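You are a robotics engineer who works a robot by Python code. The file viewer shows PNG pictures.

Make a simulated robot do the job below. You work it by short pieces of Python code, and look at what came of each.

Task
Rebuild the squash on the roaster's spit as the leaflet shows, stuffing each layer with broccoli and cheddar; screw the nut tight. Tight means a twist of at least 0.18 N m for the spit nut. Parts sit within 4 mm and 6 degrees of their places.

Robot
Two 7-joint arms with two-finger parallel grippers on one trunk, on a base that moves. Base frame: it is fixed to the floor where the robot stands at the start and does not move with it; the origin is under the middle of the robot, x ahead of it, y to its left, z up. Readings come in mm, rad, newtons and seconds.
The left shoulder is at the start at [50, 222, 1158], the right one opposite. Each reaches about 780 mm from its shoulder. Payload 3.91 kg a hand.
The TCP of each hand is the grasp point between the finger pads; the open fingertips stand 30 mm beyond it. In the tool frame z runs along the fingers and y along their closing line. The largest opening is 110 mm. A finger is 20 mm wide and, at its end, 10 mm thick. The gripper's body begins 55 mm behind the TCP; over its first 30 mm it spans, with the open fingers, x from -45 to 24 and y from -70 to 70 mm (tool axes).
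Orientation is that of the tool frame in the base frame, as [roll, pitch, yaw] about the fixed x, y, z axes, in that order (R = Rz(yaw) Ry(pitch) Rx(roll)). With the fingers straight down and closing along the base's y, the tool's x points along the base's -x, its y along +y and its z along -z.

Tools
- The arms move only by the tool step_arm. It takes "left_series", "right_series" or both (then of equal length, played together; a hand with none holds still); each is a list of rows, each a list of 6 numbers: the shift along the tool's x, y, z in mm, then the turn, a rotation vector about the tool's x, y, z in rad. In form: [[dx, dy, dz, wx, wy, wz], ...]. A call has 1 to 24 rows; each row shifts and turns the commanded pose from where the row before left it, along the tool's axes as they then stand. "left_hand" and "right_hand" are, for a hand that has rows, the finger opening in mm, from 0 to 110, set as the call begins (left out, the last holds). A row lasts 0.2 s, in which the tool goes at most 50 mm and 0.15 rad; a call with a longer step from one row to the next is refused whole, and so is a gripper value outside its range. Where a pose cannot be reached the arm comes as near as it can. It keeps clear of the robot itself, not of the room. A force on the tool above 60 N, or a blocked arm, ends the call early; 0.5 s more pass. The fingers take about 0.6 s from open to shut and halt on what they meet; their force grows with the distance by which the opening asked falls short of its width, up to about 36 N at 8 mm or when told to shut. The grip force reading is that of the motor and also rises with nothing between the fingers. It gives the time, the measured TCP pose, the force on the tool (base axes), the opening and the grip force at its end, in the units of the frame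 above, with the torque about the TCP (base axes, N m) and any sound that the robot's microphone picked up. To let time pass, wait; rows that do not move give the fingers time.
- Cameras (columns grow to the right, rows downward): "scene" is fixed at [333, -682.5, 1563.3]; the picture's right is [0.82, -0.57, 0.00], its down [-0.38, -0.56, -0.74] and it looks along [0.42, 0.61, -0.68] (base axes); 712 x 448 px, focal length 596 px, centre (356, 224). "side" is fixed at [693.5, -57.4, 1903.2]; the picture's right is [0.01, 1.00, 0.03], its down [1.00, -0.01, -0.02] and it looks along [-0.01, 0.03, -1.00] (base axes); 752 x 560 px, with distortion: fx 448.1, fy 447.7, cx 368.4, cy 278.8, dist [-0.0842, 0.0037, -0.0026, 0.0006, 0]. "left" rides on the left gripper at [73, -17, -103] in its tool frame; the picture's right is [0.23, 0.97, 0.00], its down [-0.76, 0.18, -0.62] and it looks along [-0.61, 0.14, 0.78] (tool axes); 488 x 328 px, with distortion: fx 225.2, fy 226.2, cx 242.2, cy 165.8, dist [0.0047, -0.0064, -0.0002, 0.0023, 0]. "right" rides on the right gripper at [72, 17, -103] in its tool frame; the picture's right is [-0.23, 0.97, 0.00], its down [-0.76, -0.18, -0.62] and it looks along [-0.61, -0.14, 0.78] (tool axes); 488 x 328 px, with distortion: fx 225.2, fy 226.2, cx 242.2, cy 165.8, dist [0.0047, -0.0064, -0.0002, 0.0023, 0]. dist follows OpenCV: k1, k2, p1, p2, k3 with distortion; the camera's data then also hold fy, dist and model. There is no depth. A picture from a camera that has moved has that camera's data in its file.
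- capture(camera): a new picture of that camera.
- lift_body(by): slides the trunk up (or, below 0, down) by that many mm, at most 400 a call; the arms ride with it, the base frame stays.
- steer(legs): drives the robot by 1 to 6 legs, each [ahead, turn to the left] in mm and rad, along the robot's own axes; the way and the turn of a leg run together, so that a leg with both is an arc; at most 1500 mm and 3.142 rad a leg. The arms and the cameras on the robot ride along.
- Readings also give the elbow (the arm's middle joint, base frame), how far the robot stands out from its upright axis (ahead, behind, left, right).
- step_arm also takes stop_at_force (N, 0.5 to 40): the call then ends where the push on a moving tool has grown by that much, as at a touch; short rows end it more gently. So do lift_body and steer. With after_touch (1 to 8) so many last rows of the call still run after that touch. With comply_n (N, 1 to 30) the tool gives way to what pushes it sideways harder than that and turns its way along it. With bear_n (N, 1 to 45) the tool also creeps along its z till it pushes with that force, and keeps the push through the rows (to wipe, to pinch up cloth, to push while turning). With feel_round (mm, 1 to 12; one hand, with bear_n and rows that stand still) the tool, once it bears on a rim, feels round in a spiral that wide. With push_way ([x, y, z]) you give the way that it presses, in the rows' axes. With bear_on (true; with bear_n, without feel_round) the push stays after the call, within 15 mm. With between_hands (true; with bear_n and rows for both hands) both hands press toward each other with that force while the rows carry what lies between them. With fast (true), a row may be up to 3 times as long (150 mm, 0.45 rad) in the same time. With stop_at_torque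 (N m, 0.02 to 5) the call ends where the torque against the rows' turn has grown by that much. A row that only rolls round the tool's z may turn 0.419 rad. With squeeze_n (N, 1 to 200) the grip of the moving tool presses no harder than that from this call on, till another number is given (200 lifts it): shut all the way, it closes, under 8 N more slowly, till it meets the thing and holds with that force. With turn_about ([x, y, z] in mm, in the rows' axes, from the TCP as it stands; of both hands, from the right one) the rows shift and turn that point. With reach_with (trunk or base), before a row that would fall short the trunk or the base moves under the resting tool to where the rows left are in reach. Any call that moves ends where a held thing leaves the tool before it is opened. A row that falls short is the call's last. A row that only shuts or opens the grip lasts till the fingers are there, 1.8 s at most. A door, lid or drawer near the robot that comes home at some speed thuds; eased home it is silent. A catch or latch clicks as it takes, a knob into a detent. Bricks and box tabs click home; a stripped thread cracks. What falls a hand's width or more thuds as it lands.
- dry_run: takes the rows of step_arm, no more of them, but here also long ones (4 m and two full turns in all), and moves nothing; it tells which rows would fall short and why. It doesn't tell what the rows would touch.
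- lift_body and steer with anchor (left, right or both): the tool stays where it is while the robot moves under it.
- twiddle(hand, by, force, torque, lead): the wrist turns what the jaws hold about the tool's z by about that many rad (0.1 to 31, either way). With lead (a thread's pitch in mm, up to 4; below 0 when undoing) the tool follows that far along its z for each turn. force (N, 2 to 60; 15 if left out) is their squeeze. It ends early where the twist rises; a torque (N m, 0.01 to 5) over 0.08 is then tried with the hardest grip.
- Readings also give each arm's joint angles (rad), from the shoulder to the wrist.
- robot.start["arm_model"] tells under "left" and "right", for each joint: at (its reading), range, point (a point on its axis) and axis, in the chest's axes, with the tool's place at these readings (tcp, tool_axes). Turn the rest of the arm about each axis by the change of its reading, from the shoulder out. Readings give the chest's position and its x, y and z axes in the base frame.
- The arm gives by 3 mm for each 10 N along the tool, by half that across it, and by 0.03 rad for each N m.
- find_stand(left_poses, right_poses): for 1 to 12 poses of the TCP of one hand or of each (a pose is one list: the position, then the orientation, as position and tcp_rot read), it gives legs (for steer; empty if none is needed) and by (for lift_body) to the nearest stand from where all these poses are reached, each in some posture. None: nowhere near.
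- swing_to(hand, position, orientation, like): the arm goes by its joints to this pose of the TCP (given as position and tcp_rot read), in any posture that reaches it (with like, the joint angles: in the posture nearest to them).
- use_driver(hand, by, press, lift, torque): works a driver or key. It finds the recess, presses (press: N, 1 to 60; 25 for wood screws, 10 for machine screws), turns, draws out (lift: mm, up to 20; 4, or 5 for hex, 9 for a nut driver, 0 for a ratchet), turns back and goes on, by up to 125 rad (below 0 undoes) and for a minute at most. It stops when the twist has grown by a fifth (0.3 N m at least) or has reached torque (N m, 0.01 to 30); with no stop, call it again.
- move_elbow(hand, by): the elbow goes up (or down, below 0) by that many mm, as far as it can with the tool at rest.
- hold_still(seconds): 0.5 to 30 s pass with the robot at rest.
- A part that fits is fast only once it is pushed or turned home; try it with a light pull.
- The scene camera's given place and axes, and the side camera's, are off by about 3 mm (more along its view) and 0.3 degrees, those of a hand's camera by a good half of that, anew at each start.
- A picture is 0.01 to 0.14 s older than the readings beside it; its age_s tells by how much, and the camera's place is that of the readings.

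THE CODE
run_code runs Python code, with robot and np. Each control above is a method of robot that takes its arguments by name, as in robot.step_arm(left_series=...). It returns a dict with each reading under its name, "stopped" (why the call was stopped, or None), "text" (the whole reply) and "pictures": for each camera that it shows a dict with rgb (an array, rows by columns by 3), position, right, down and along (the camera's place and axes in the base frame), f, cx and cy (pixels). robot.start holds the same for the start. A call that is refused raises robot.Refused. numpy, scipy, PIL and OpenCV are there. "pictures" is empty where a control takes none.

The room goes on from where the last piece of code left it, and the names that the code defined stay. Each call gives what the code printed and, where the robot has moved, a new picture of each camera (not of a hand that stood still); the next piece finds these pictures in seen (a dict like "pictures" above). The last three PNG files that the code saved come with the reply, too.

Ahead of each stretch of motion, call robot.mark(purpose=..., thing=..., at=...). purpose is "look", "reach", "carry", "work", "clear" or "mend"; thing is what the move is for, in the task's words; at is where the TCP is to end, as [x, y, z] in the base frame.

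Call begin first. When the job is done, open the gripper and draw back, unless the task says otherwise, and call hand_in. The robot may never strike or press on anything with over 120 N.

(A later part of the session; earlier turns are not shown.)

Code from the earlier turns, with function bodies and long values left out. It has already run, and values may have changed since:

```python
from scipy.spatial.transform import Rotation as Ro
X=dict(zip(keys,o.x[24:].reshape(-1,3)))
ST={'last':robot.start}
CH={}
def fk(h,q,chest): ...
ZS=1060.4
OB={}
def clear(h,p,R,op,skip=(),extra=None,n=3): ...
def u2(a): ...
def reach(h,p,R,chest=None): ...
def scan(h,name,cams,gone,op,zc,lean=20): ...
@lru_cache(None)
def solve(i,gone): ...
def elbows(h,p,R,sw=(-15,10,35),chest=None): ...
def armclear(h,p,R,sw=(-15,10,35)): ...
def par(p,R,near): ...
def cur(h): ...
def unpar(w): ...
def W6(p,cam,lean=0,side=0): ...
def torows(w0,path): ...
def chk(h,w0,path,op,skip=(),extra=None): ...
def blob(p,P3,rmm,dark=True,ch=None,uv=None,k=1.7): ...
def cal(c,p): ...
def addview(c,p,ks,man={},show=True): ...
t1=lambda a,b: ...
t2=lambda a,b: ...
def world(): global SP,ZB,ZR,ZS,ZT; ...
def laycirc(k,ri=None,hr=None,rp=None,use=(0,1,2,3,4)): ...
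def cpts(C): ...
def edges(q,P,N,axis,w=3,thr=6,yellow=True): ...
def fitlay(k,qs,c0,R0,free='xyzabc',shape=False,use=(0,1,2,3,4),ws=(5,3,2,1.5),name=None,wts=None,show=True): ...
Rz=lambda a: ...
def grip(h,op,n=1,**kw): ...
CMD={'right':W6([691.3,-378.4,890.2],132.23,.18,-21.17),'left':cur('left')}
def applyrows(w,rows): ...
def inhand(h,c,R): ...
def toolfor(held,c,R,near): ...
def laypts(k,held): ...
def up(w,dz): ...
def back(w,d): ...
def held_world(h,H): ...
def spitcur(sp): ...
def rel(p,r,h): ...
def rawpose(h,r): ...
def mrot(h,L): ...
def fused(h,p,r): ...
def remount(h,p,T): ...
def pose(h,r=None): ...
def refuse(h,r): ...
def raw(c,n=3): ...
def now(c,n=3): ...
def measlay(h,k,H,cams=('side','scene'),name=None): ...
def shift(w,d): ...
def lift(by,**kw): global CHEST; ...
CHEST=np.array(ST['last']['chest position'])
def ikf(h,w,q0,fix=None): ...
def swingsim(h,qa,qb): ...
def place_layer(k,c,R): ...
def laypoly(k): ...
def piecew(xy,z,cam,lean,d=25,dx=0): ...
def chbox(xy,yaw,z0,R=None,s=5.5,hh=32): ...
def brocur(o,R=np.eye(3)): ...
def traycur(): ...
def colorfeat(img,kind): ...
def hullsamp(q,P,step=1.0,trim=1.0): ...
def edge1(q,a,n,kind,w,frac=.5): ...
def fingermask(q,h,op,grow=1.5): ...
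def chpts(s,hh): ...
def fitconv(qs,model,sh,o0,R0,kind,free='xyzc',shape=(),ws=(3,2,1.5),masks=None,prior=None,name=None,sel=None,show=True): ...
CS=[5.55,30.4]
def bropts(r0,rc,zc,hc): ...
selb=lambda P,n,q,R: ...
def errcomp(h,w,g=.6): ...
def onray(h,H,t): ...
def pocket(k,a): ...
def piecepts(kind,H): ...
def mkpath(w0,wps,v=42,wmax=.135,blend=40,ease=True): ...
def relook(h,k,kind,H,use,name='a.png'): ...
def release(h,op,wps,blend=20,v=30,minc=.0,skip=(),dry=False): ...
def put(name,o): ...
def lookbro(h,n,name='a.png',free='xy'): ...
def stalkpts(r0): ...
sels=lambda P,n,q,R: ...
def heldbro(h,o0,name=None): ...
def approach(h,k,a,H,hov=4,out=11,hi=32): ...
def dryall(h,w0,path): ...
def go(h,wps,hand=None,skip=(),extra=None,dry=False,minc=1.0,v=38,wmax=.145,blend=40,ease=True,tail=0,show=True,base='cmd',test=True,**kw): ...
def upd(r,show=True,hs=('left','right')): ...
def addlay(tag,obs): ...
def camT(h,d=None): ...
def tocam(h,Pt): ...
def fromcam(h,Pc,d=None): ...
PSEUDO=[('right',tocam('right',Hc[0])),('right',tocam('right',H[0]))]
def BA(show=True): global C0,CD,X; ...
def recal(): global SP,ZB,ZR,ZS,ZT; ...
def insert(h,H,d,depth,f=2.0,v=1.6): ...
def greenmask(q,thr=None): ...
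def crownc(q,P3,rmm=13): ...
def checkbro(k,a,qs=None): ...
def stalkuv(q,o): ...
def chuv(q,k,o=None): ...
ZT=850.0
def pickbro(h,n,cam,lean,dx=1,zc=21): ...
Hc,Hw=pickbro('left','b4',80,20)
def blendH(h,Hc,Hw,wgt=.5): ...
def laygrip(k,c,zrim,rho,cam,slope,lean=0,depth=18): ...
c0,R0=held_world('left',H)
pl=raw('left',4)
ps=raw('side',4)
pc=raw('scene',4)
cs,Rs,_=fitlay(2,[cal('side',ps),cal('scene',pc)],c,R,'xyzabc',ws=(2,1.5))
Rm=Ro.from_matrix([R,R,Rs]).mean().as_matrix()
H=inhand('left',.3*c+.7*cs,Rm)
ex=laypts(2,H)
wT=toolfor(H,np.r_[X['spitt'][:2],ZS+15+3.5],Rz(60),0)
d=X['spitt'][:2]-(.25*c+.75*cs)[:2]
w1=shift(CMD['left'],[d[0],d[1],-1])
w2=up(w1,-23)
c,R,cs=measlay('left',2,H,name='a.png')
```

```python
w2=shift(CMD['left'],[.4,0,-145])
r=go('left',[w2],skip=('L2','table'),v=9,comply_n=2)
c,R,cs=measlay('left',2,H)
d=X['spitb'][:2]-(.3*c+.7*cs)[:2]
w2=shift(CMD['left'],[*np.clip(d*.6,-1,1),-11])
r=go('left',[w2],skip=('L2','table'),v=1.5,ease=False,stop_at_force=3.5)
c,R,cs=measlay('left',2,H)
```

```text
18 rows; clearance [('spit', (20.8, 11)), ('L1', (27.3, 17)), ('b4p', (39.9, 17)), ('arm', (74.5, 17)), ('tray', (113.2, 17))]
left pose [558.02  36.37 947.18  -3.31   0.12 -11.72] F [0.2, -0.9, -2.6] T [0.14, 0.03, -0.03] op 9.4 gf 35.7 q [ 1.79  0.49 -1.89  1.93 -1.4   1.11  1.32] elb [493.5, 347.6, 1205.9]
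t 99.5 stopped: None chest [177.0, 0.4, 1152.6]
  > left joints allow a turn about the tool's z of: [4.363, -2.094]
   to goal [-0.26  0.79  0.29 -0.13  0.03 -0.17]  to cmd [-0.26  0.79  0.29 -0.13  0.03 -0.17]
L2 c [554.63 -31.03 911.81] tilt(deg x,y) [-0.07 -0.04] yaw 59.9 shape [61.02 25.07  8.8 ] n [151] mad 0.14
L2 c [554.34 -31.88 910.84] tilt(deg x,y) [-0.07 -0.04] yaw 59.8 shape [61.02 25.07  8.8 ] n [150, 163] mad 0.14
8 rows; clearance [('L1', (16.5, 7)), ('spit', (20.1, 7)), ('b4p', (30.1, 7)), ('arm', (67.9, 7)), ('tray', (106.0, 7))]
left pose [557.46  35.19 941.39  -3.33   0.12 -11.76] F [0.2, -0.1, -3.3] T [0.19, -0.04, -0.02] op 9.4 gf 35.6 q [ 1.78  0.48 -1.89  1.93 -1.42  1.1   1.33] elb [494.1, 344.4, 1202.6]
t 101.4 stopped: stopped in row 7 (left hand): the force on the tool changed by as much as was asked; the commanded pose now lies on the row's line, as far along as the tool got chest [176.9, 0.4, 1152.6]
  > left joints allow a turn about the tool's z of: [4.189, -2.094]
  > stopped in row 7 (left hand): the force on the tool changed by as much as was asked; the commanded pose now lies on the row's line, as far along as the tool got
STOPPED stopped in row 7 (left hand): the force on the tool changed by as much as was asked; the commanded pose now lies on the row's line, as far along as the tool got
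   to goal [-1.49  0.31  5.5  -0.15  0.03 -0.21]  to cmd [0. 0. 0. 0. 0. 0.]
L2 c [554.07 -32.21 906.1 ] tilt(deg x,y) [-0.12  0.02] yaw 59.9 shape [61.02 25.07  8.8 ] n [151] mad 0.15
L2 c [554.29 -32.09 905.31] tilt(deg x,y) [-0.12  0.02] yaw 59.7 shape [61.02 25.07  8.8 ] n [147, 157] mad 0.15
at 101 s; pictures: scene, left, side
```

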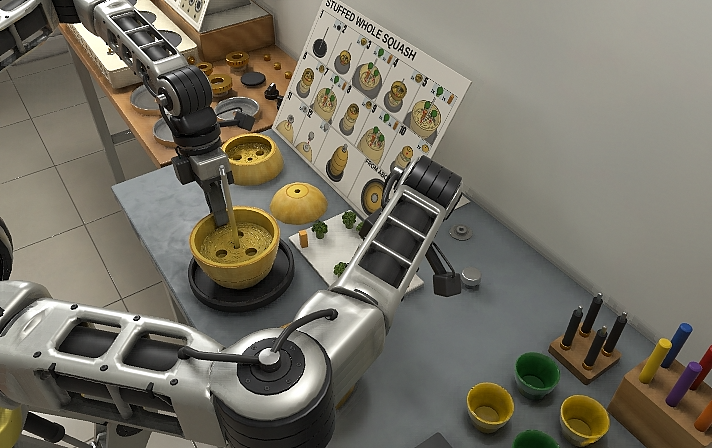

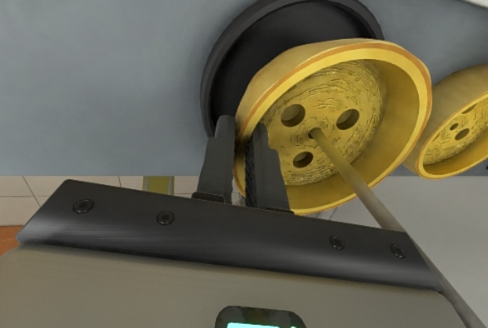

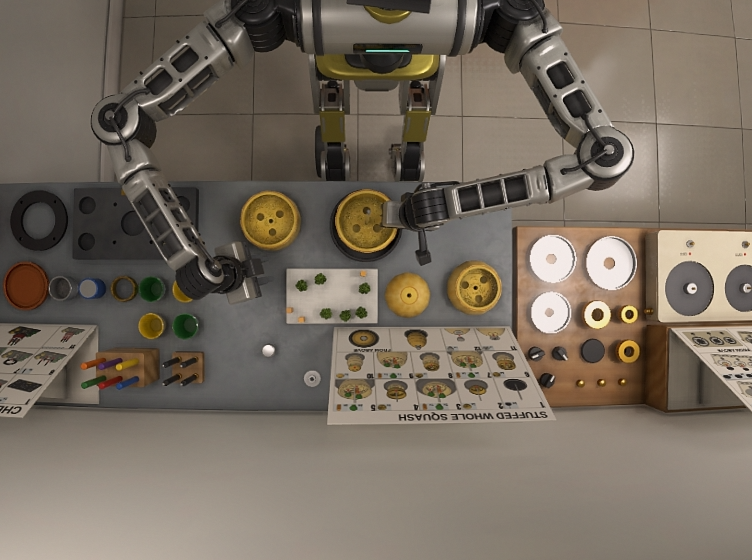

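```python
place_layer(2,.3*c+.7*cs,Rz(59.8))
w1=back(CMD['left'],45)
robot.mark(purpose='clear',thing='second squash layer',at=list(w1[:3]))
r=release('left',22,[w1])
for n in ('b1','b2','b6'):
    for a in (50,60,70,80,90,95):
        w=piecew(OB[n][0][:2],ZT+21,a,20,dx=1); print(n,a,clear('left',*unpar(w),35,(n,'tray','table'),n=2),round(reach('left',*unpar(w))),round(armclear('left',*unpar(w))))
for q4 in (.04,.2,.4,.6,.88): q_=np.array(ST['last']['left_joint angles']); q_[3]=q4; P_=fk('left',q_,CHEST)[2]; print(q4,np.linalg.norm(P_[5]-P_[1]))
```

```text
release clearance [('L2', (5.9, 0)), ('spit', (22.2, 0)), ('L1', (30.0, 0)), ('b4p', (40.9, 0)), ('arm', (76.8, 0))]
left pose [559.01  43.93 985.52  -3.34   0.12 -11.72] F [0.2, 1.8, 0.1] T [-0.01, -0.01, 0.0] op 22.2 gf 0.0 q [ 1.85  0.53 -1.83  1.94 -1.32  1.18  1.29] elb [487.3, 357.6, 1222.7]
t 103.3 stopped: None chest [176.9, 0.4, 1152.6]
  > left joints allow a turn about the tool's z of: [4.189, -2.269]
b1 50 [('c1', 5.1), ('b2', 13.2)] 566 103
b1 60 [('c1', 0.6), ('b2', 12.6)] 553 109
b1 70 [('c1', -3.1), ('b2', 13.8)] 541 110
b1 80 [('c1', -2.1), ('b2', 15.6)] 528 108
b1 90 [('c1', -1.0), ('b2', 15.0)] 516 102
b1 95 [('c1', -0.8), ('b2', 14.1)] 511 98
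b2 50 [('b3', -1.0), ('leaflet', -0.7)] 620 78
b2 60 [('b3', 3.5), ('b1', 13.1)] 608 80
b2 70 [('b3', 7.2), ('leaflet', 13.8)] 596 80
b2 80 [('b3', 10.4), ('leaflet', 13.7)] 583 97
b2 90 [('b3', 14.0), ('leaflet', 14.4)] 571 109
b2 95 [('b1', 13.5), ('leaflet', 15.0)] 565 110
b6 50 [('b8', 2.2), ('b5', 38.8)] 591 4
b6 60 [('b8', 5.3), ('b5', 35.4)] 579 23
b6 70 [('b8', 9.7), ('L2', 32.2)] 566 30
b6 80 [('b8', 14.0), ('L2', 26.6)] 554 31
b6 90 [('b8', 17.3), ('L2', 24.5)] 543 28
b6 95 [('L2', 16.3), ('b8', 18.9)] 538 26
0.04 586.2868503308691
0.2 586.6746059164317
0.4 581.8854513539068
0.6 571.283896290185
0.88 546.8896479534616
at 103 s; pictures: scene, left, side
```

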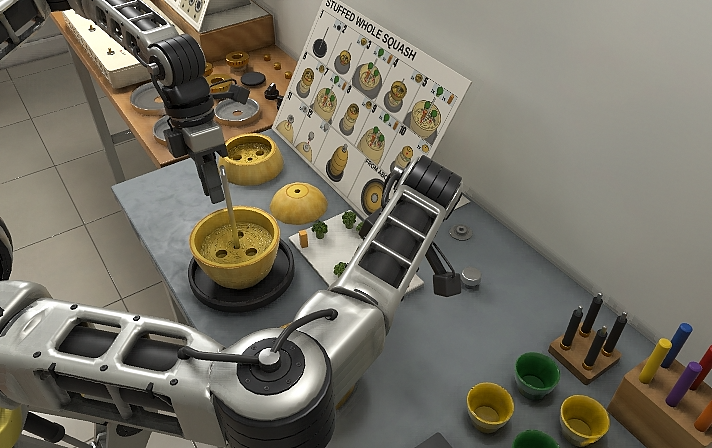

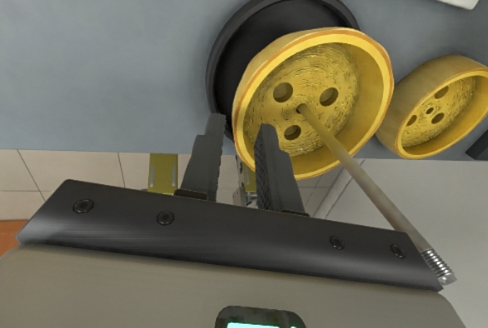

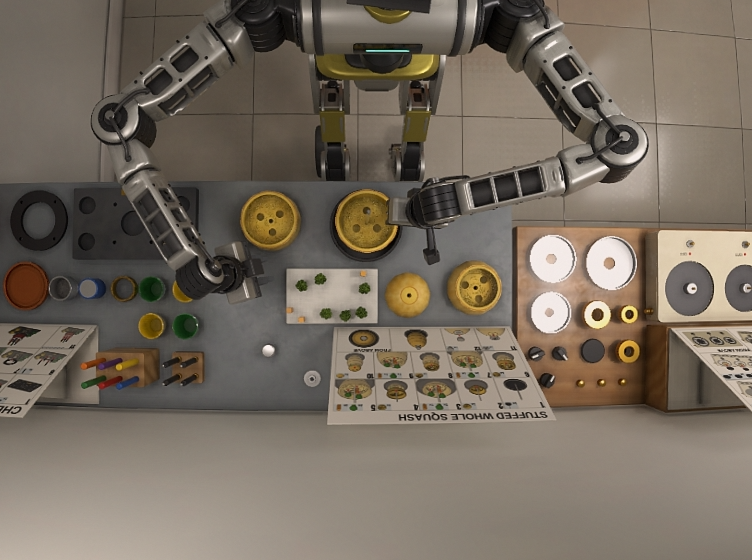

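```python
wG=piecew(OB['b6'][0][:2],ZT+21,80,20,dx=1); wH=up(wG,22); w3=up(wG,62); w3[1]+=8; w3[0]+=6
w2=W6([660,35,990],55,16,-2)
robot.mark(purpose='reach',thing='broccoli',at=list(wG[:3]))
r=go('left',[w2,w3,wH],hand=35,blend=[55,25],minc=8)
Hc,Hw=pickbro('left','b6',80,20)
```

```text
16 rows; clearance [('b6', (12.5, 15)), ('b8', (23.5, 15)), ('L2', (25.0, 9)), ('spit', (25.4, 1)), ('tray', (35.2, 15))]
left pose [ 681.34 -132.27  916.47   79.8    19.7     0.1 ] F [0.3, -0.3, -0.1] T [0.04, 0.0, 0.03] op 35.2 gf 0.1 q [ 1.59 -0.18 -1.88  0.82 -1.06  1.12  2.27] elb [514.4, 150.1, 1153.3]
t 107.0 stopped: None chest [176.8, 0.5, 1152.6]
  > left joints allow a turn about the tool's z of: [5.236, -0.698]
   to goal [-0.01 -0.19 -0.4  -0.2  -0.3   0.1 ]  to cmd [-0.01 -0.19 -0.4  -0.2  -0.3   0.1 ]
b o [ 679.48 -140.62  850.05] tilt [0. 0.] yaw 0.0 shape [ 7.  13.3 20.   9. ] n [40] mad 0.64
  vs model [-0.55 -1.04  0.  ]
4 rows; clearance [('b8', (13.5, 3)), ('tray', (13.5, 3)), ('table', (22.9, 3)), ('L2', (26.7, 3)), ('arm', (31.2, 3))]
left pose [ 680.8  -131.48  893.34   79.8    19.73    0.17] F [-0.2, 0.4, -0.1] T [-0.02, -0.03, 0.0] op 35.2 gf 0.0 q [ 1.55 -0.19 -1.9   0.8  -1.08  1.09  2.25] elb [515.6, 148.8, 1139.5]
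t 108.1 stopped: None chest [176.8, 0.5, 1152.6]
  > left joints allow a turn about the tool's z of: [5.236, -0.873]
   to goal [-0.28  1.   -1.77 -0.2  -0.27  0.17]  to cmd [-0.28  1.   -1.77 -0.2  -0.27  0.17]
b o [ 679.36 -139.82  850.05] tilt [0. 0.] yaw 0.0 shape [7.] n [21] mad 0.13
left pose [ 680.99 -131.36  893.41   79.78   19.7     0.15] F [0.1, 0.6, -0.7] T [0.02, -0.01, 0.01] op 26.4 gf 8.6 q [ 1.55 -0.19 -1.9   0.8  -1.08  1.09  2.25] elb [515.6, 148.8, 1139.5]
t 109.1 stopped: None chest [176.9, 0.5, 1152.6]
  > left joints allow a turn about the tool's z of: [5.236, -0.873]
b o [ 679.95 -139.74  850.05] tilt [0. 0.] yaw 0.0 shape [ 7.  13.3 20.   9. ] n [24] mad 0.41
b o [ 680.22 -139.25  850.05] tilt [0. 0.] yaw 0.0 shape [7.] n [21] mad 0.1
in hand by camera [ 7.17  0.77 43.49] by world [ 6.84  0.62 43.6 ]
at 109 s; pictures: scene, left, side, a.png
```

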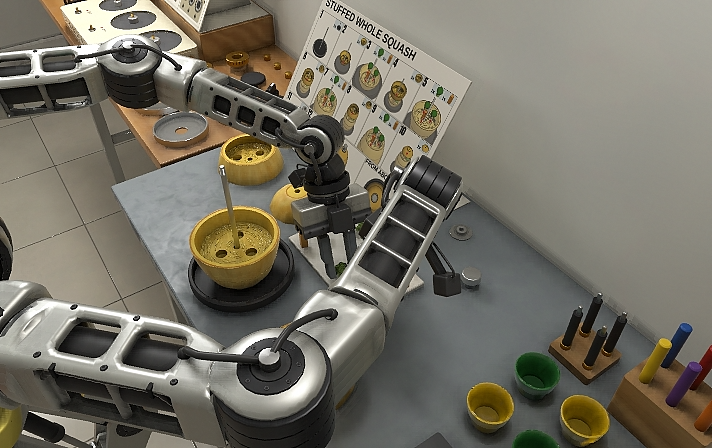

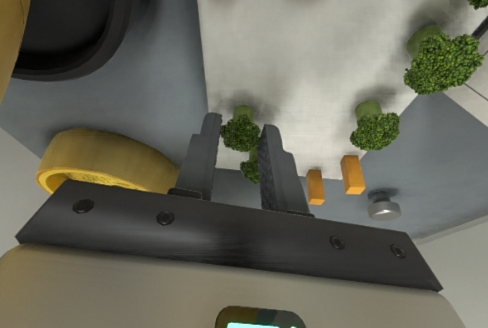

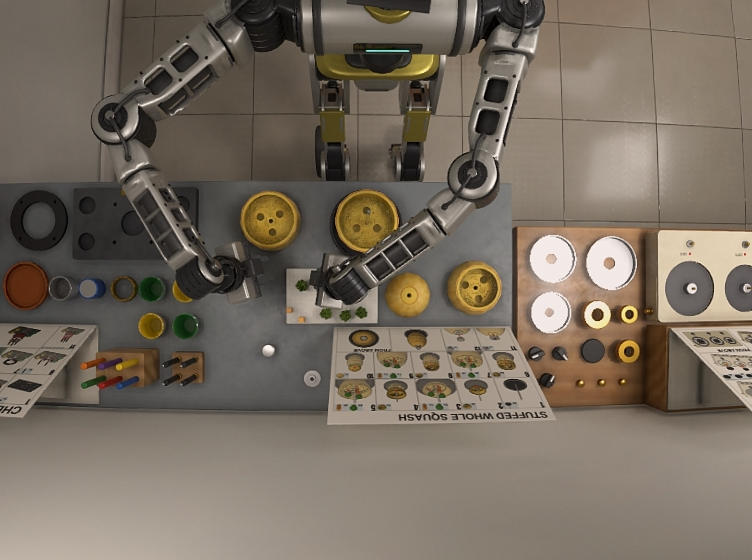

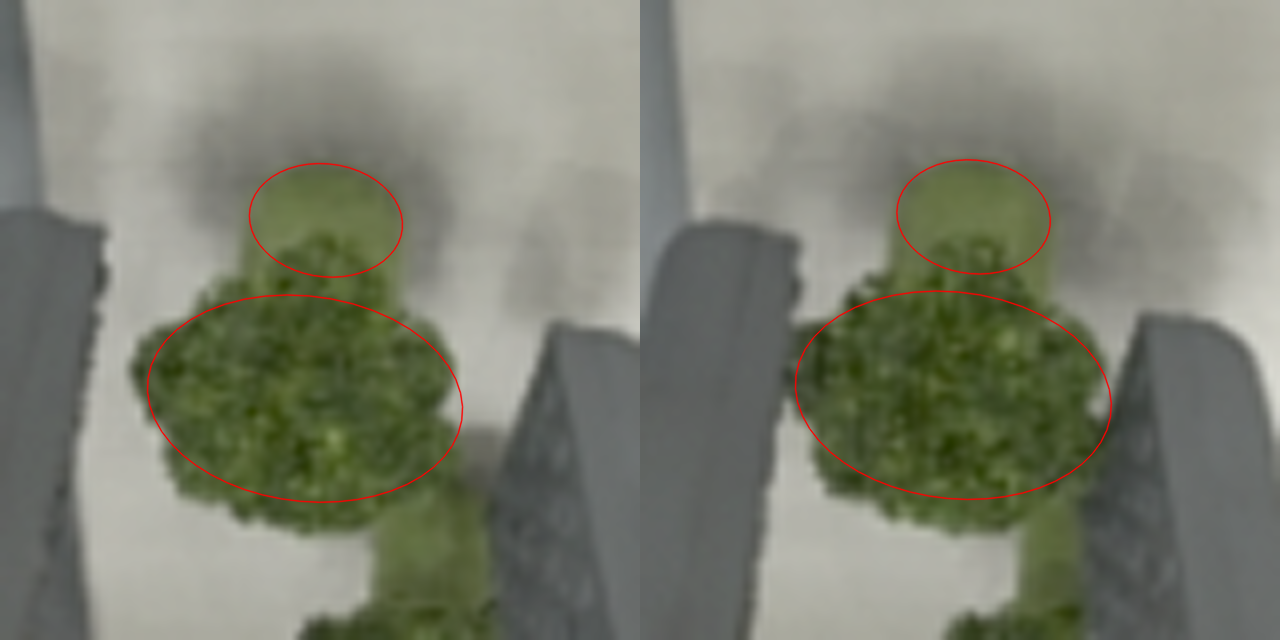

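```python
H=blendH('left',Hc,Hw); ex=piecepts('b',H)
wP,w3=approach('left',2,60,H,hi=34)
w1=up(CMD['left'],95); w1[:2]+=[4,12]; w2=shift(w3,u2(60)*40+[22,-12,10]); w2[3]+=6
robot.mark(purpose='carry',thing='broccoli',at=list(wP[:3]-[0,0,14]))
r=go('left',[w1,w2,w3,wP],extra=ex,blend=[45,30,15],skip=('tray',),v=34,minc=3)
q,o,R,pk=relook('left',2,'b',H,(1,2,3,4)); print(pocket(2,60))
```

```text
13 rows; clearance [('L2', (4.0, 12)), ('spit', (7.8, 12)), ('b8', (17.3, 0)), ('table', (22.2, 0)), ('b4p', (24.5, 12))]
left pose [570.12  -2.75 953.43  59.82  19.35   0.28] F [-0.4, -0.5, -0.3] T [0.0, 0.03, -0.03] op 26.4 gf 8.5 q [ 1.8   0.37 -1.91  1.72 -1.11  1.08  2.22] elb [505.6, 312.7, 1210.6]
t 112.0 stopped: None chest [178.4, 0.3, 1151.1]
  > left joints allow a turn about the tool's z of: [5.236, -1.396]
   to goal [-0.91 -0.85  0.35  0.02 -0.34  0.13]  to cmd [-0.91 -0.85  0.35  0.02 -0.34  0.13]
L2 c [554.65 -32.82 905.18] tilt(deg x,y) [0. 0.] yaw 59.5 shape [61.02 25.07  8.8 ] n [84] mad 0.16
piece [566.69  -9.8  909.84] tilt [-0.06 -0.36] pocket [568.09  -9.97 905.18] pocket-piece [ 1.4  -0.17 -4.67]
(array([567.55,  -9.23, 905.54]), np.float64(59.8))
at 112 s; pictures: scene, left, side, a.png
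```

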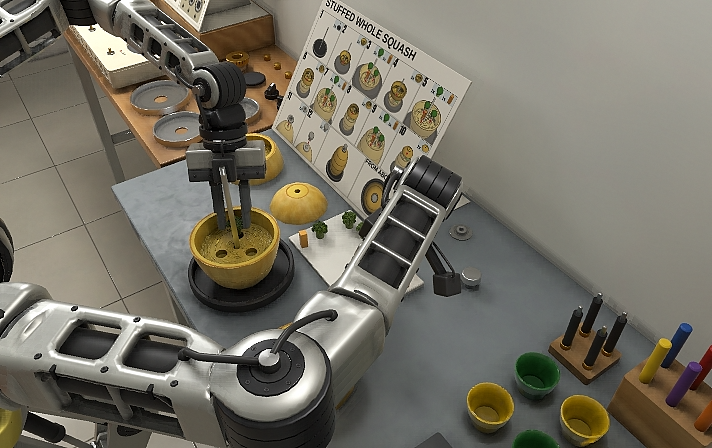

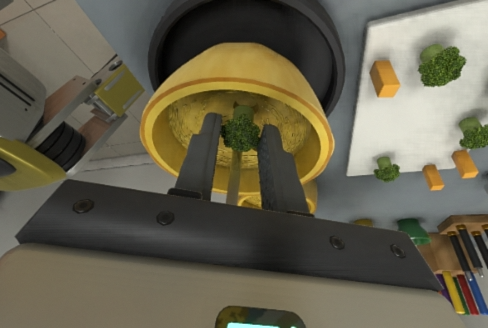

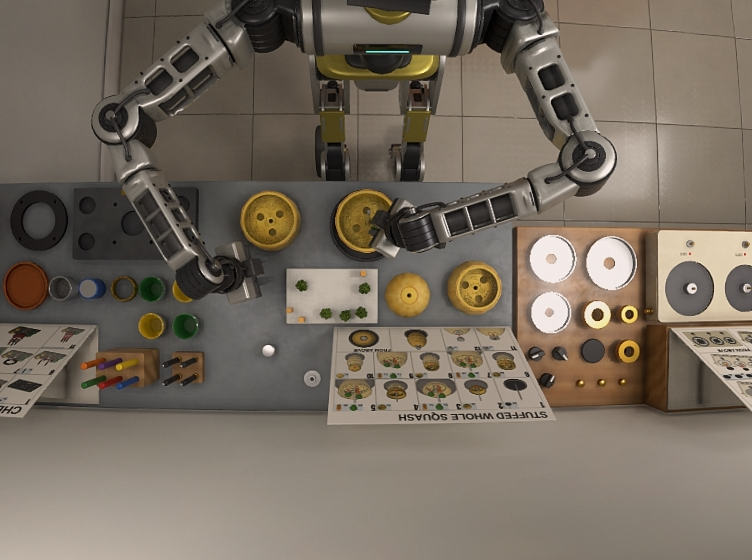

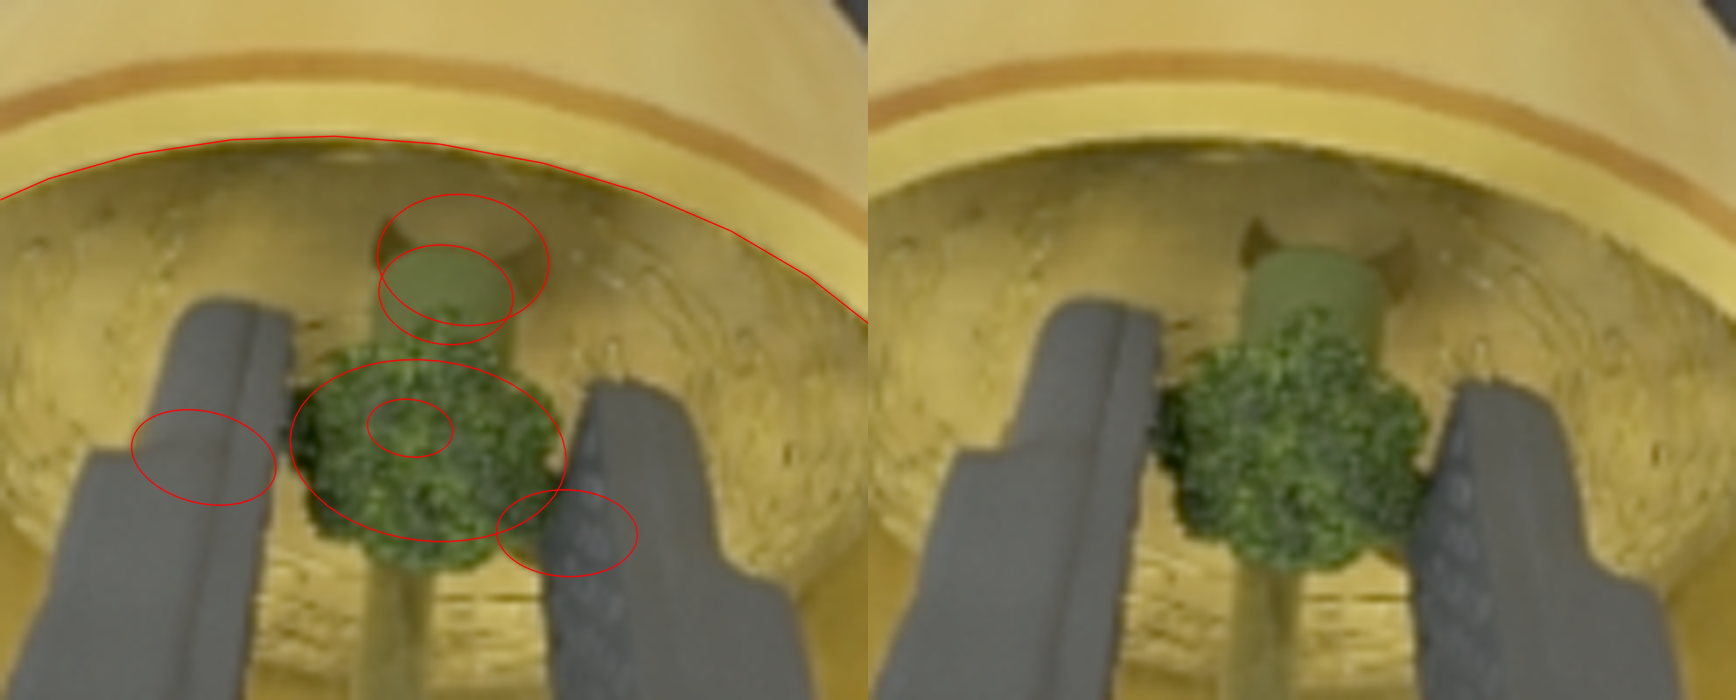

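```python
def seat(h,k,a,H,pk,o,wc=.75):
    d=pk-o; d[:2]=wc*d[:2]+(1-wc)*(pocket(k,a)[0]-o)[:2]; print('correction',d)
    r=insert(h,H,d,12.3); o,R=held_world(h,H); dep=pk[2]-o[2]; print('piece',o,'depth',round(dep,1),'off',(o-pk)[:2])
    return o,dep>8.6
o,ok=seat('left',2,60,H,pk,o)
assert ok
put('b6',o)
w1=back(CMD['left'],48); w2=W6([655,150,1005],82,20)
robot.mark(purpose='clear',thing='broccoli',at=list(w2[:3]))
r=release('left',33,[w1,w2],blend=22,minc=-.5)
checkbro(2,60)
```

```text
correction [ 1.26  0.01 -4.67]
left pose [572.08  -2.07 938.74  59.87  19.41   0.21] F [-0.8, -0.3, 0.8] T [0.0, -0.05, 0.02] op 26.4 gf 9.2 q [ 1.77  0.36 -1.92  1.71 -1.13  1.05  2.22] elb [508.3, 312.5, 1196.5]
t 115.1 stopped: stopped in row 12 (left hand): the force on the tool changed by as much as was asked; the commanded pose now lies on the row's line, as far along as the tool got chest [178.3, 0.2, 1151.1]
  > left joints allow a turn about the tool's z of: [5.236, -1.396]
  > stopped in row 12 (left hand): the force on the tool changed by as much as was asked; the commanded pose now lies on the row's line, as far along as the tool got
piece [568.68  -9.18 895.16] depth 10.0 off [0.59 0.79]
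release clearance [('b6p', (3.0, 0)), ('L2', (8.5, 0)), ('spit', (11.2, 0)), ('L1', (27.7, 0)), ('arm', (67.5, 0))]
left pose [ 655.96  150.98 1003.83   81.99   20.03    0.01] F [-0.3, -0.4, -0.5] T [0.0, -0.02, 0.05] op 32.6 gf 0.0 q [ 1.88  0.73 -1.91  1.59 -1.05  1.24  2.16] elb [451.4, 405.1, 1213.6]
t 117.7 stopped: None chest [178.4, 0.2, 1151.1]
  > left joints allow a turn about the tool's z of: [5.236, -1.047]
crown [569.    -8.67 915.54] r 13.2 off pocket [1.44 0.56] radial 1.2103433414889462
at 118 s; pictures: scene, left, side
```

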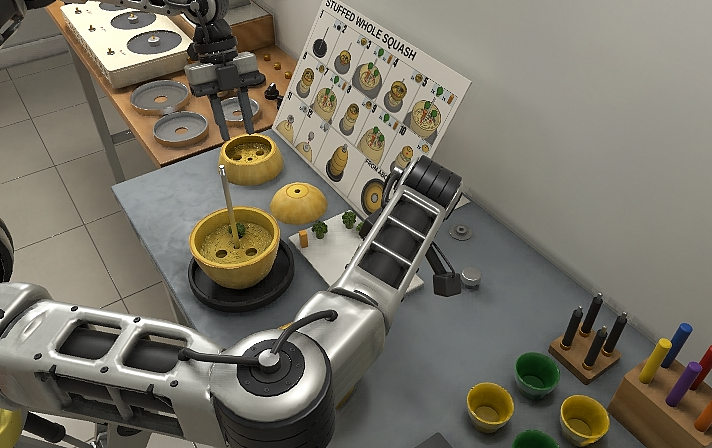

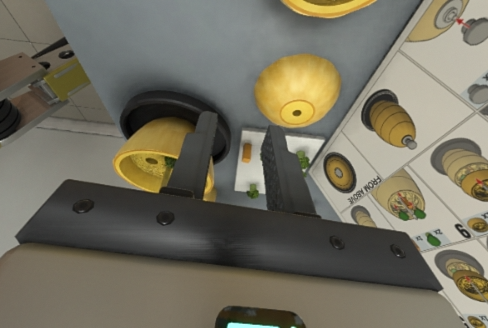

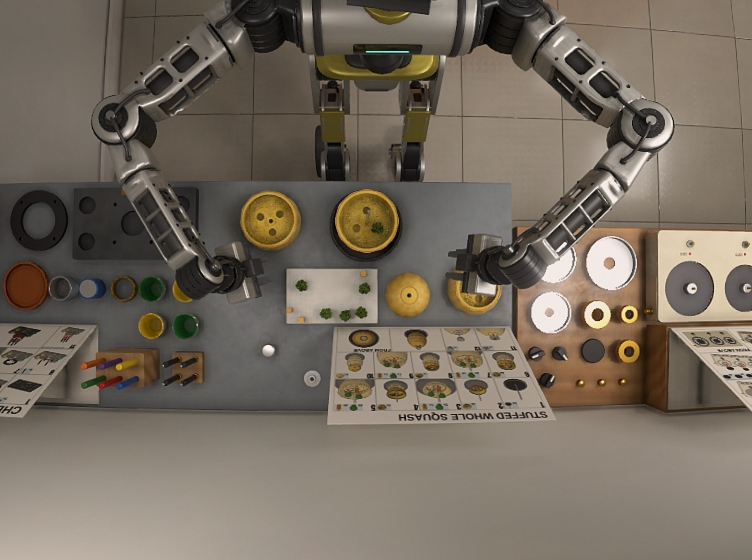

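```python
for n in ('b5','b3','b8'):
    for a in (-85,-75,-60):
        w=piecew(OB[n][0][:2],ZT+21,a,20,dx=1); print(n,a,clear('right',*unpar(w),35,(n,'tray','table'),n=2),round(reach('right',*unpar(w))))
wG=piecew(OB['b5'][0][:2],ZT+21,-78,20,dx=1); wH=up(wG,22); w3=up(wG,62); w3[1]-=8; w3[0]-=4
robot.mark(purpose='reach',thing='broccoli',at=list(wG[:3]))
r=go('right',[w3,wH],hand=35,blend=25,minc=8)
Hc,Hw=pickbro('right','b5',-78,20)
```

```text
b5 -85 [('leaflet', 16.9), ('b3', 19.6)] 546
b5 -75 [('b3', 16.2), ('leaflet', 16.9)] 558
b5 -60 [('b3', 10.6), ('leaflet', 15.0)] 576
b3 -85 [('leaflet', 8.5), ('b2', 15.8)] 554
b3 -75 [('leaflet', 8.2), ('b2', 15.3)] 566
b3 -60 [('leaflet', 8.3), ('b2', 9.9)] 585
b8 -85 [('c3', 21.6), ('c4', 38.2)] 481
b8 -75 [('c3', 24.3), ('c4', 36.1)] 493
b8 -60 [('c3', 30.8), ('c4', 35.8)] 510
9 rows; clearance [('b5', (12.5, 8)), ('b3', (25.6, 8)), ('leaflet', (27.2, 8)), ('tray', (35.2, 8)), ('c4', (50.1, 6))]
right pose [ 761.64 -135.07  918.71  -77.83   20.3    -0.13] F [-0.7, -0.1, -0.9] T [-0.05, 0.01, 0.0] op 34.8 gf 0.0 q [ 1.48  0.36 -1.62  0.83 -1.23  1.37  1.77] elb [512.0, -307.0, 1131.0]
t 119.9 stopped: None chest [176.9, 0.4, 1158.2]
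  > right joints allow a turn about the tool's z of: [1.222, -4.712]
   to goal [ 0.52 -0.96  1.84  0.17  0.3  -0.13]  to cmd [ 0.52 -0.96  1.84  0.17  0.3  -0.13]
b o [ 758.57 -126.23  850.1 ] tilt [0. 0.] yaw 0.0 shape [ 7.  13.3 20.   9. ] n [28] mad 0.48
  vs model [-0.96  0.44  0.  ]
4 rows; clearance [('tray', (12.1, 3)), ('b3', (16.2, 3)), ('leaflet', (16.9, 3)), ('table', (21.6, 3)), ('arm', (179.8, 3))]
right pose [ 762.94 -134.44  894.63  -77.92   20.28   -0.19] F [-0.8, 0.3, -0.2] T [-0.01, -0.02, 0.02] op 34.8 gf 0.0 q [ 1.44  0.35 -1.63  0.79 -1.23  1.34  1.74] elb [512.4, -304.2, 1119.7]
t 120.9 stopped: None chest [177.0, 0.4, 1158.2]
  > right joints allow a turn about the tool's z of: [1.222, -4.712]
   to goal [ 2.62 -1.13  0.86  0.08  0.28 -0.19]  to cmd [ 2.62 -1.13  0.86  0.08  0.28 -0.19]
b o [ 759.08 -127.2   850.1 ] tilt [0. 0.] yaw 0.0 shape [7.] n [21] mad 0.16
right pose [ 762.84 -134.44  894.63  -77.91   20.28   -0.18] F [-0.3, -0.3, 0.5] T [0.0, -0.02, -0.03] op 23.9 gf 9.5 q [ 1.44  0.35 -1.63  0.79 -1.23  1.34  1.74] elb [512.4, -304.2, 1119.7]
t 122.1 stopped: None chest [177.0, 0.3, 1158.2]
  > right joints allow a turn about the tool's z of: [1.222, -4.712]
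b o [ 757.79 -127.46  850.1 ] tilt [0. 0.] yaw 0.0 shape [ 7.  13.3 20.   9. ] n [21] mad 0.56
b o [ 760.29 -126.82  850.1 ] tilt [0. 0.] yaw 0.0 shape [7.] n [21] mad 0.09
in hand by camera [ 7.94  0.75 44.54] by world [ 7.65  1.47 44.65]
at 122 s; pictures: scene, right, side, a.png
```

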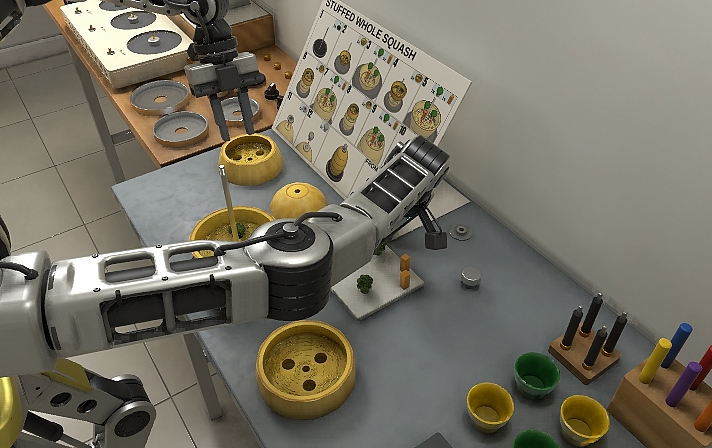

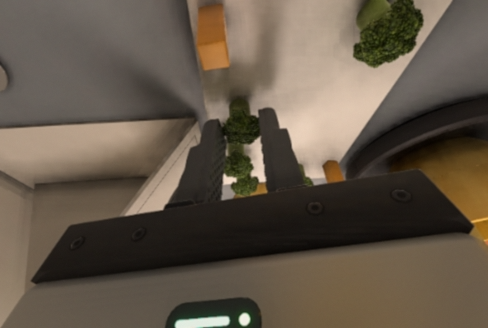

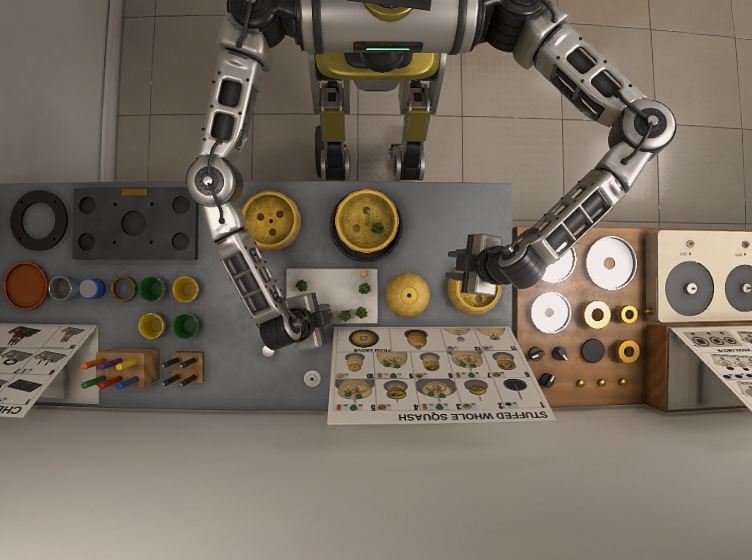

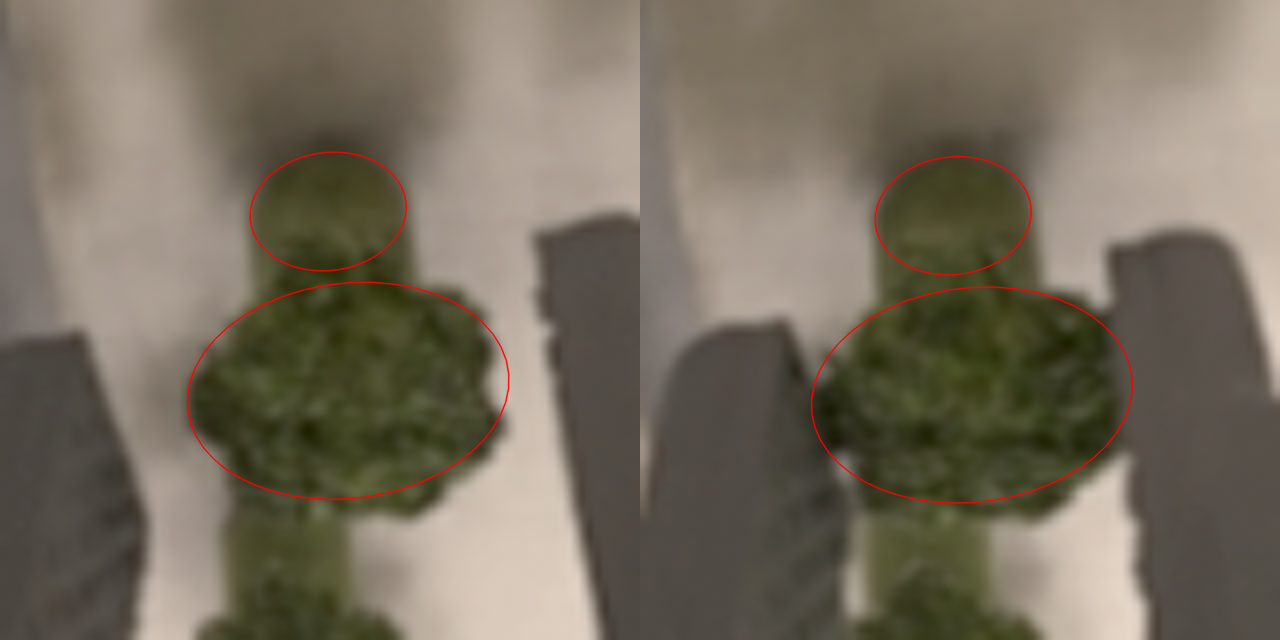

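```python
H=blendH('right',Hc,Hw); ex=piecepts('b',H)
wP,w3=approach('right',2,-60,H,hi=34)
w1=up(CMD['right'],90); w1[:2]+=[-8,-4]; w2=shift(w3,u2(-60)*40+[22,8,10]); w2[3]-=5
robot.mark(purpose='carry',thing='broccoli',at=list(wP[:3]-[0,0,14]))
r=go('right',[w1,w2,w3,wP],extra=ex,blend=[45,30,15],skip=('tray',),v=34,minc=3)
q,o,R,pk=relook('right',2,'b',H,(1,2,3,4)); print(pocket(2,-60))
```

```text
13 rows; clearance [('L2', (4.0, 12)), ('spit', (7.4, 12)), ('b3', (17.6, 0)), ('b6p', (18.0, 12)), ('table', (19.1, 0))]
right pose [572.92 -61.78 956.22 -60.21  20.61  -0.27] F [-0.2, -0.1, -0.2] T [0.0, 0.01, -0.01] op 23.9 gf 9.6 q [ 1.57  0.62 -1.66  1.81 -1.29  1.28  2.19] elb [481.5, -378.7, 1156.5]
t 125.0 stopped: None chest [178.5, 0.5, 1158.6]
  > right joints allow a turn about the tool's z of: [0.873, -5.236]
   to goal [ 0.72 -0.02  1.98 -0.01  0.34 -0.09]  to cmd [ 0.72 -0.02  1.98 -0.01  0.34 -0.09]
L2 c [553.67 -31.45 904.92] tilt(deg x,y) [0. 0.] yaw 59.9 shape [61.02 25.07  8.8 ] n [87] mad 0.12
piece [567.92 -54.95 911.58] tilt [ 0.25 -0.25] pocket [566.87 -54.42 904.92] pocket-piece [-1.05  0.53 -6.66]
(array([567.39, -55.12, 905.54]), np.float64(-60.2))
at 125 s; pictures: scene, right, side, a.png
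```

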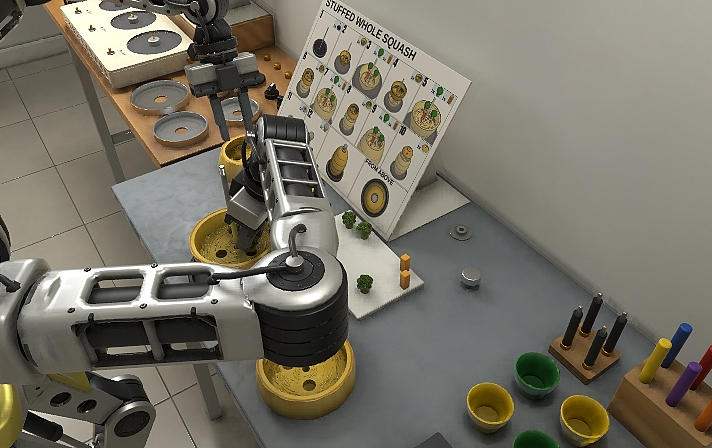

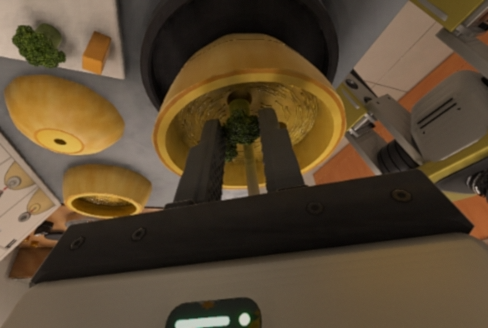

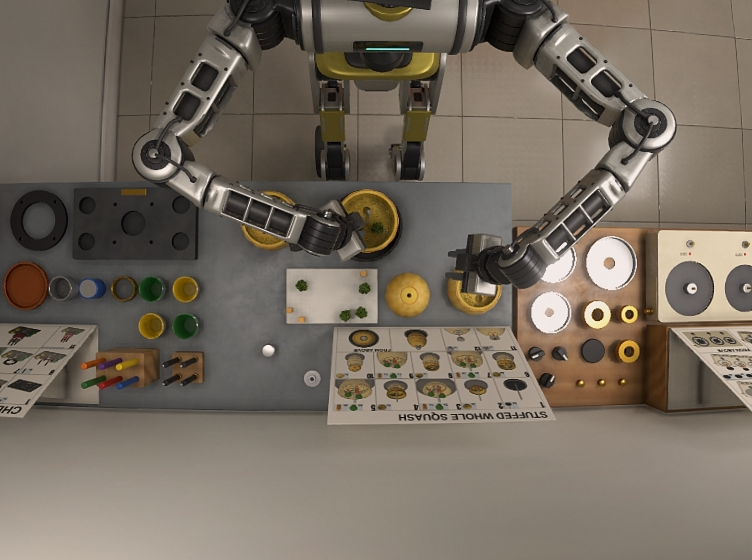

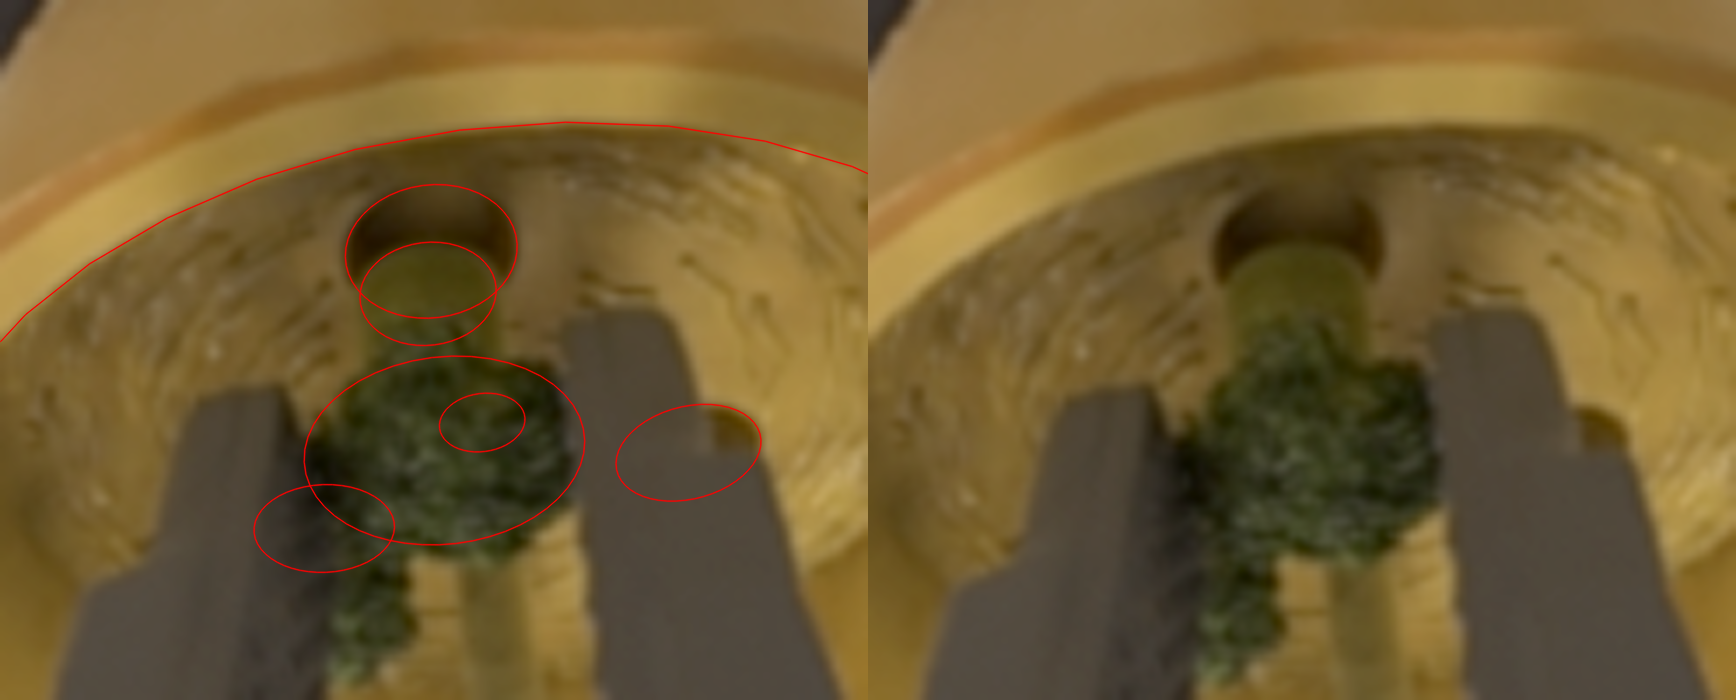

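```python
o,ok=seat('right',2,-60,H,pk,o)
assert ok
put('b5',o)
w1=back(CMD['right'],48)
robot.mark(purpose='clear',thing='broccoli',at=list(w1[:3]))
r=release('right',31,[w1],minc=-.5)
OB['c1']=(np.r_[X['ch1'][:2],ZT],OB['c1'][1])
wG=piecew(OB['c1'][0][:2],ZT+22,-13.7,20); wH=up(wG,24); w3=up(wG,66); w2=W6([635,-95,992],-42,20)
print(clear('right',*unpar(wG),21,('c1','tray','table')))
robot.mark(purpose='reach',thing='cheddar',at=list(wG[:3]))
r=go('right',[w2,w3,wH],hand=21,blend=[35,25],minc=6,v=34)
def lookch(h,k,name='a.png'):
    q=now(h,4); fm=fingermask(q,h,ST['last'][h+'_opening'])
    o,R,_=fitconv([q],chpts,CS,OB['c%d'%k][0],Rz(CH[k][1]),'c',free='xyc',ws=(3,2,1.5),masks=[fm],name=name); print('  vs model',o-OB['c%d'%k][0],CH[k][1]); return o,np.degrees(np.arctan2(R[1,0],R[0,0]))
oc,yaw=lookch('right',1)
```

```text
correction [-0.92  0.36 -6.66]
right pose [572.29 -61.86 939.26 -60.23  20.59  -0.18] F [-0.4, -0.7, 0.2] T [-0.05, -0.02, 0.06] op 23.9 gf 9.1 q [ 1.54  0.62 -1.67  1.8  -1.32  1.25  2.18] elb [481.9, -378.4, 1147.9]
t 128.0 stopped: stopped in row 12 (right hand): the force on the tool changed by as much as was asked; the commanded pose now lies on the row's line, as far along as the tool got chest [178.4, 0.4, 1158.6]
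  > right joints allow a turn about the tool's z of: [0.873, -5.061]
  > stopped in row 12 (right hand): the force on the tool changed by as much as was asked; the commanded pose now lies on the row's line, as far along as the tool got
piece [567.37 -55.01 894.62] depth 10.3 off [ 0.5  -0.59]
release clearance [('b5p', (1.5, 0)), ('L2', (8.2, 0)), ('spit', (11.0, 0)), ('b6p', (17.2, 0)), ('arm', (67.2, 0))]
right pose [581.02 -75.91 984.31 -60.3   20.65  -0.2 ] F [-1.0, 0.1, 0.1] T [-0.03, 0.0, -0.01] op 31.2 gf 0.1 q [ 1.62  0.66 -1.62  1.8  -1.24  1.34  2.15] elb [477.5, -389.0, 1169.4]
t 129.7 stopped: None chest [178.4, 0.5, 1158.6]
  > right joints allow a turn about the tool's z of: [0.873, -5.236]
[('b1', 7.4), ('roaster', 17.6), ('leaflet', 39.7)]
10 rows; clearance [('c1', (9.3, 9)), ('b1', (18.6, 9)), ('L2', (23.1, 0)), ('spit', (31.9, 0)), ('roaster', (36.5, 9))]
right pose [674.98 -41.95 920.97 -13.49  20.01  -0.29] F [0.1, -0.5, -0.3] T [-0.05, 0.01, -0.02] op 22.3 gf 0.1 q [ 1.49  0.15 -1.65  0.94 -1.29  1.64  1.02] elb [523.6, -245.9, 1132.8]
t 132.3 stopped: None chest [178.4, 0.4, 1158.6]
  > right joints allow a turn about the tool's z of: [2.094, -4.014]
   to goal [-1.18  0.61  1.45  0.21  0.01 -0.29]  to cmd [-1.18  0.61  1.45  0.21  0.01 -0.29]
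c o [666.49 -41.06 850.04] tilt [0. 0.] yaw -13.9 shape [ 5.55 30.4 ] n [63] mad 0.29
  vs model [-1.36 -0.52  0.  ] -13.523300471461267
at 132 s; pictures: scene, right, side, a.png
```

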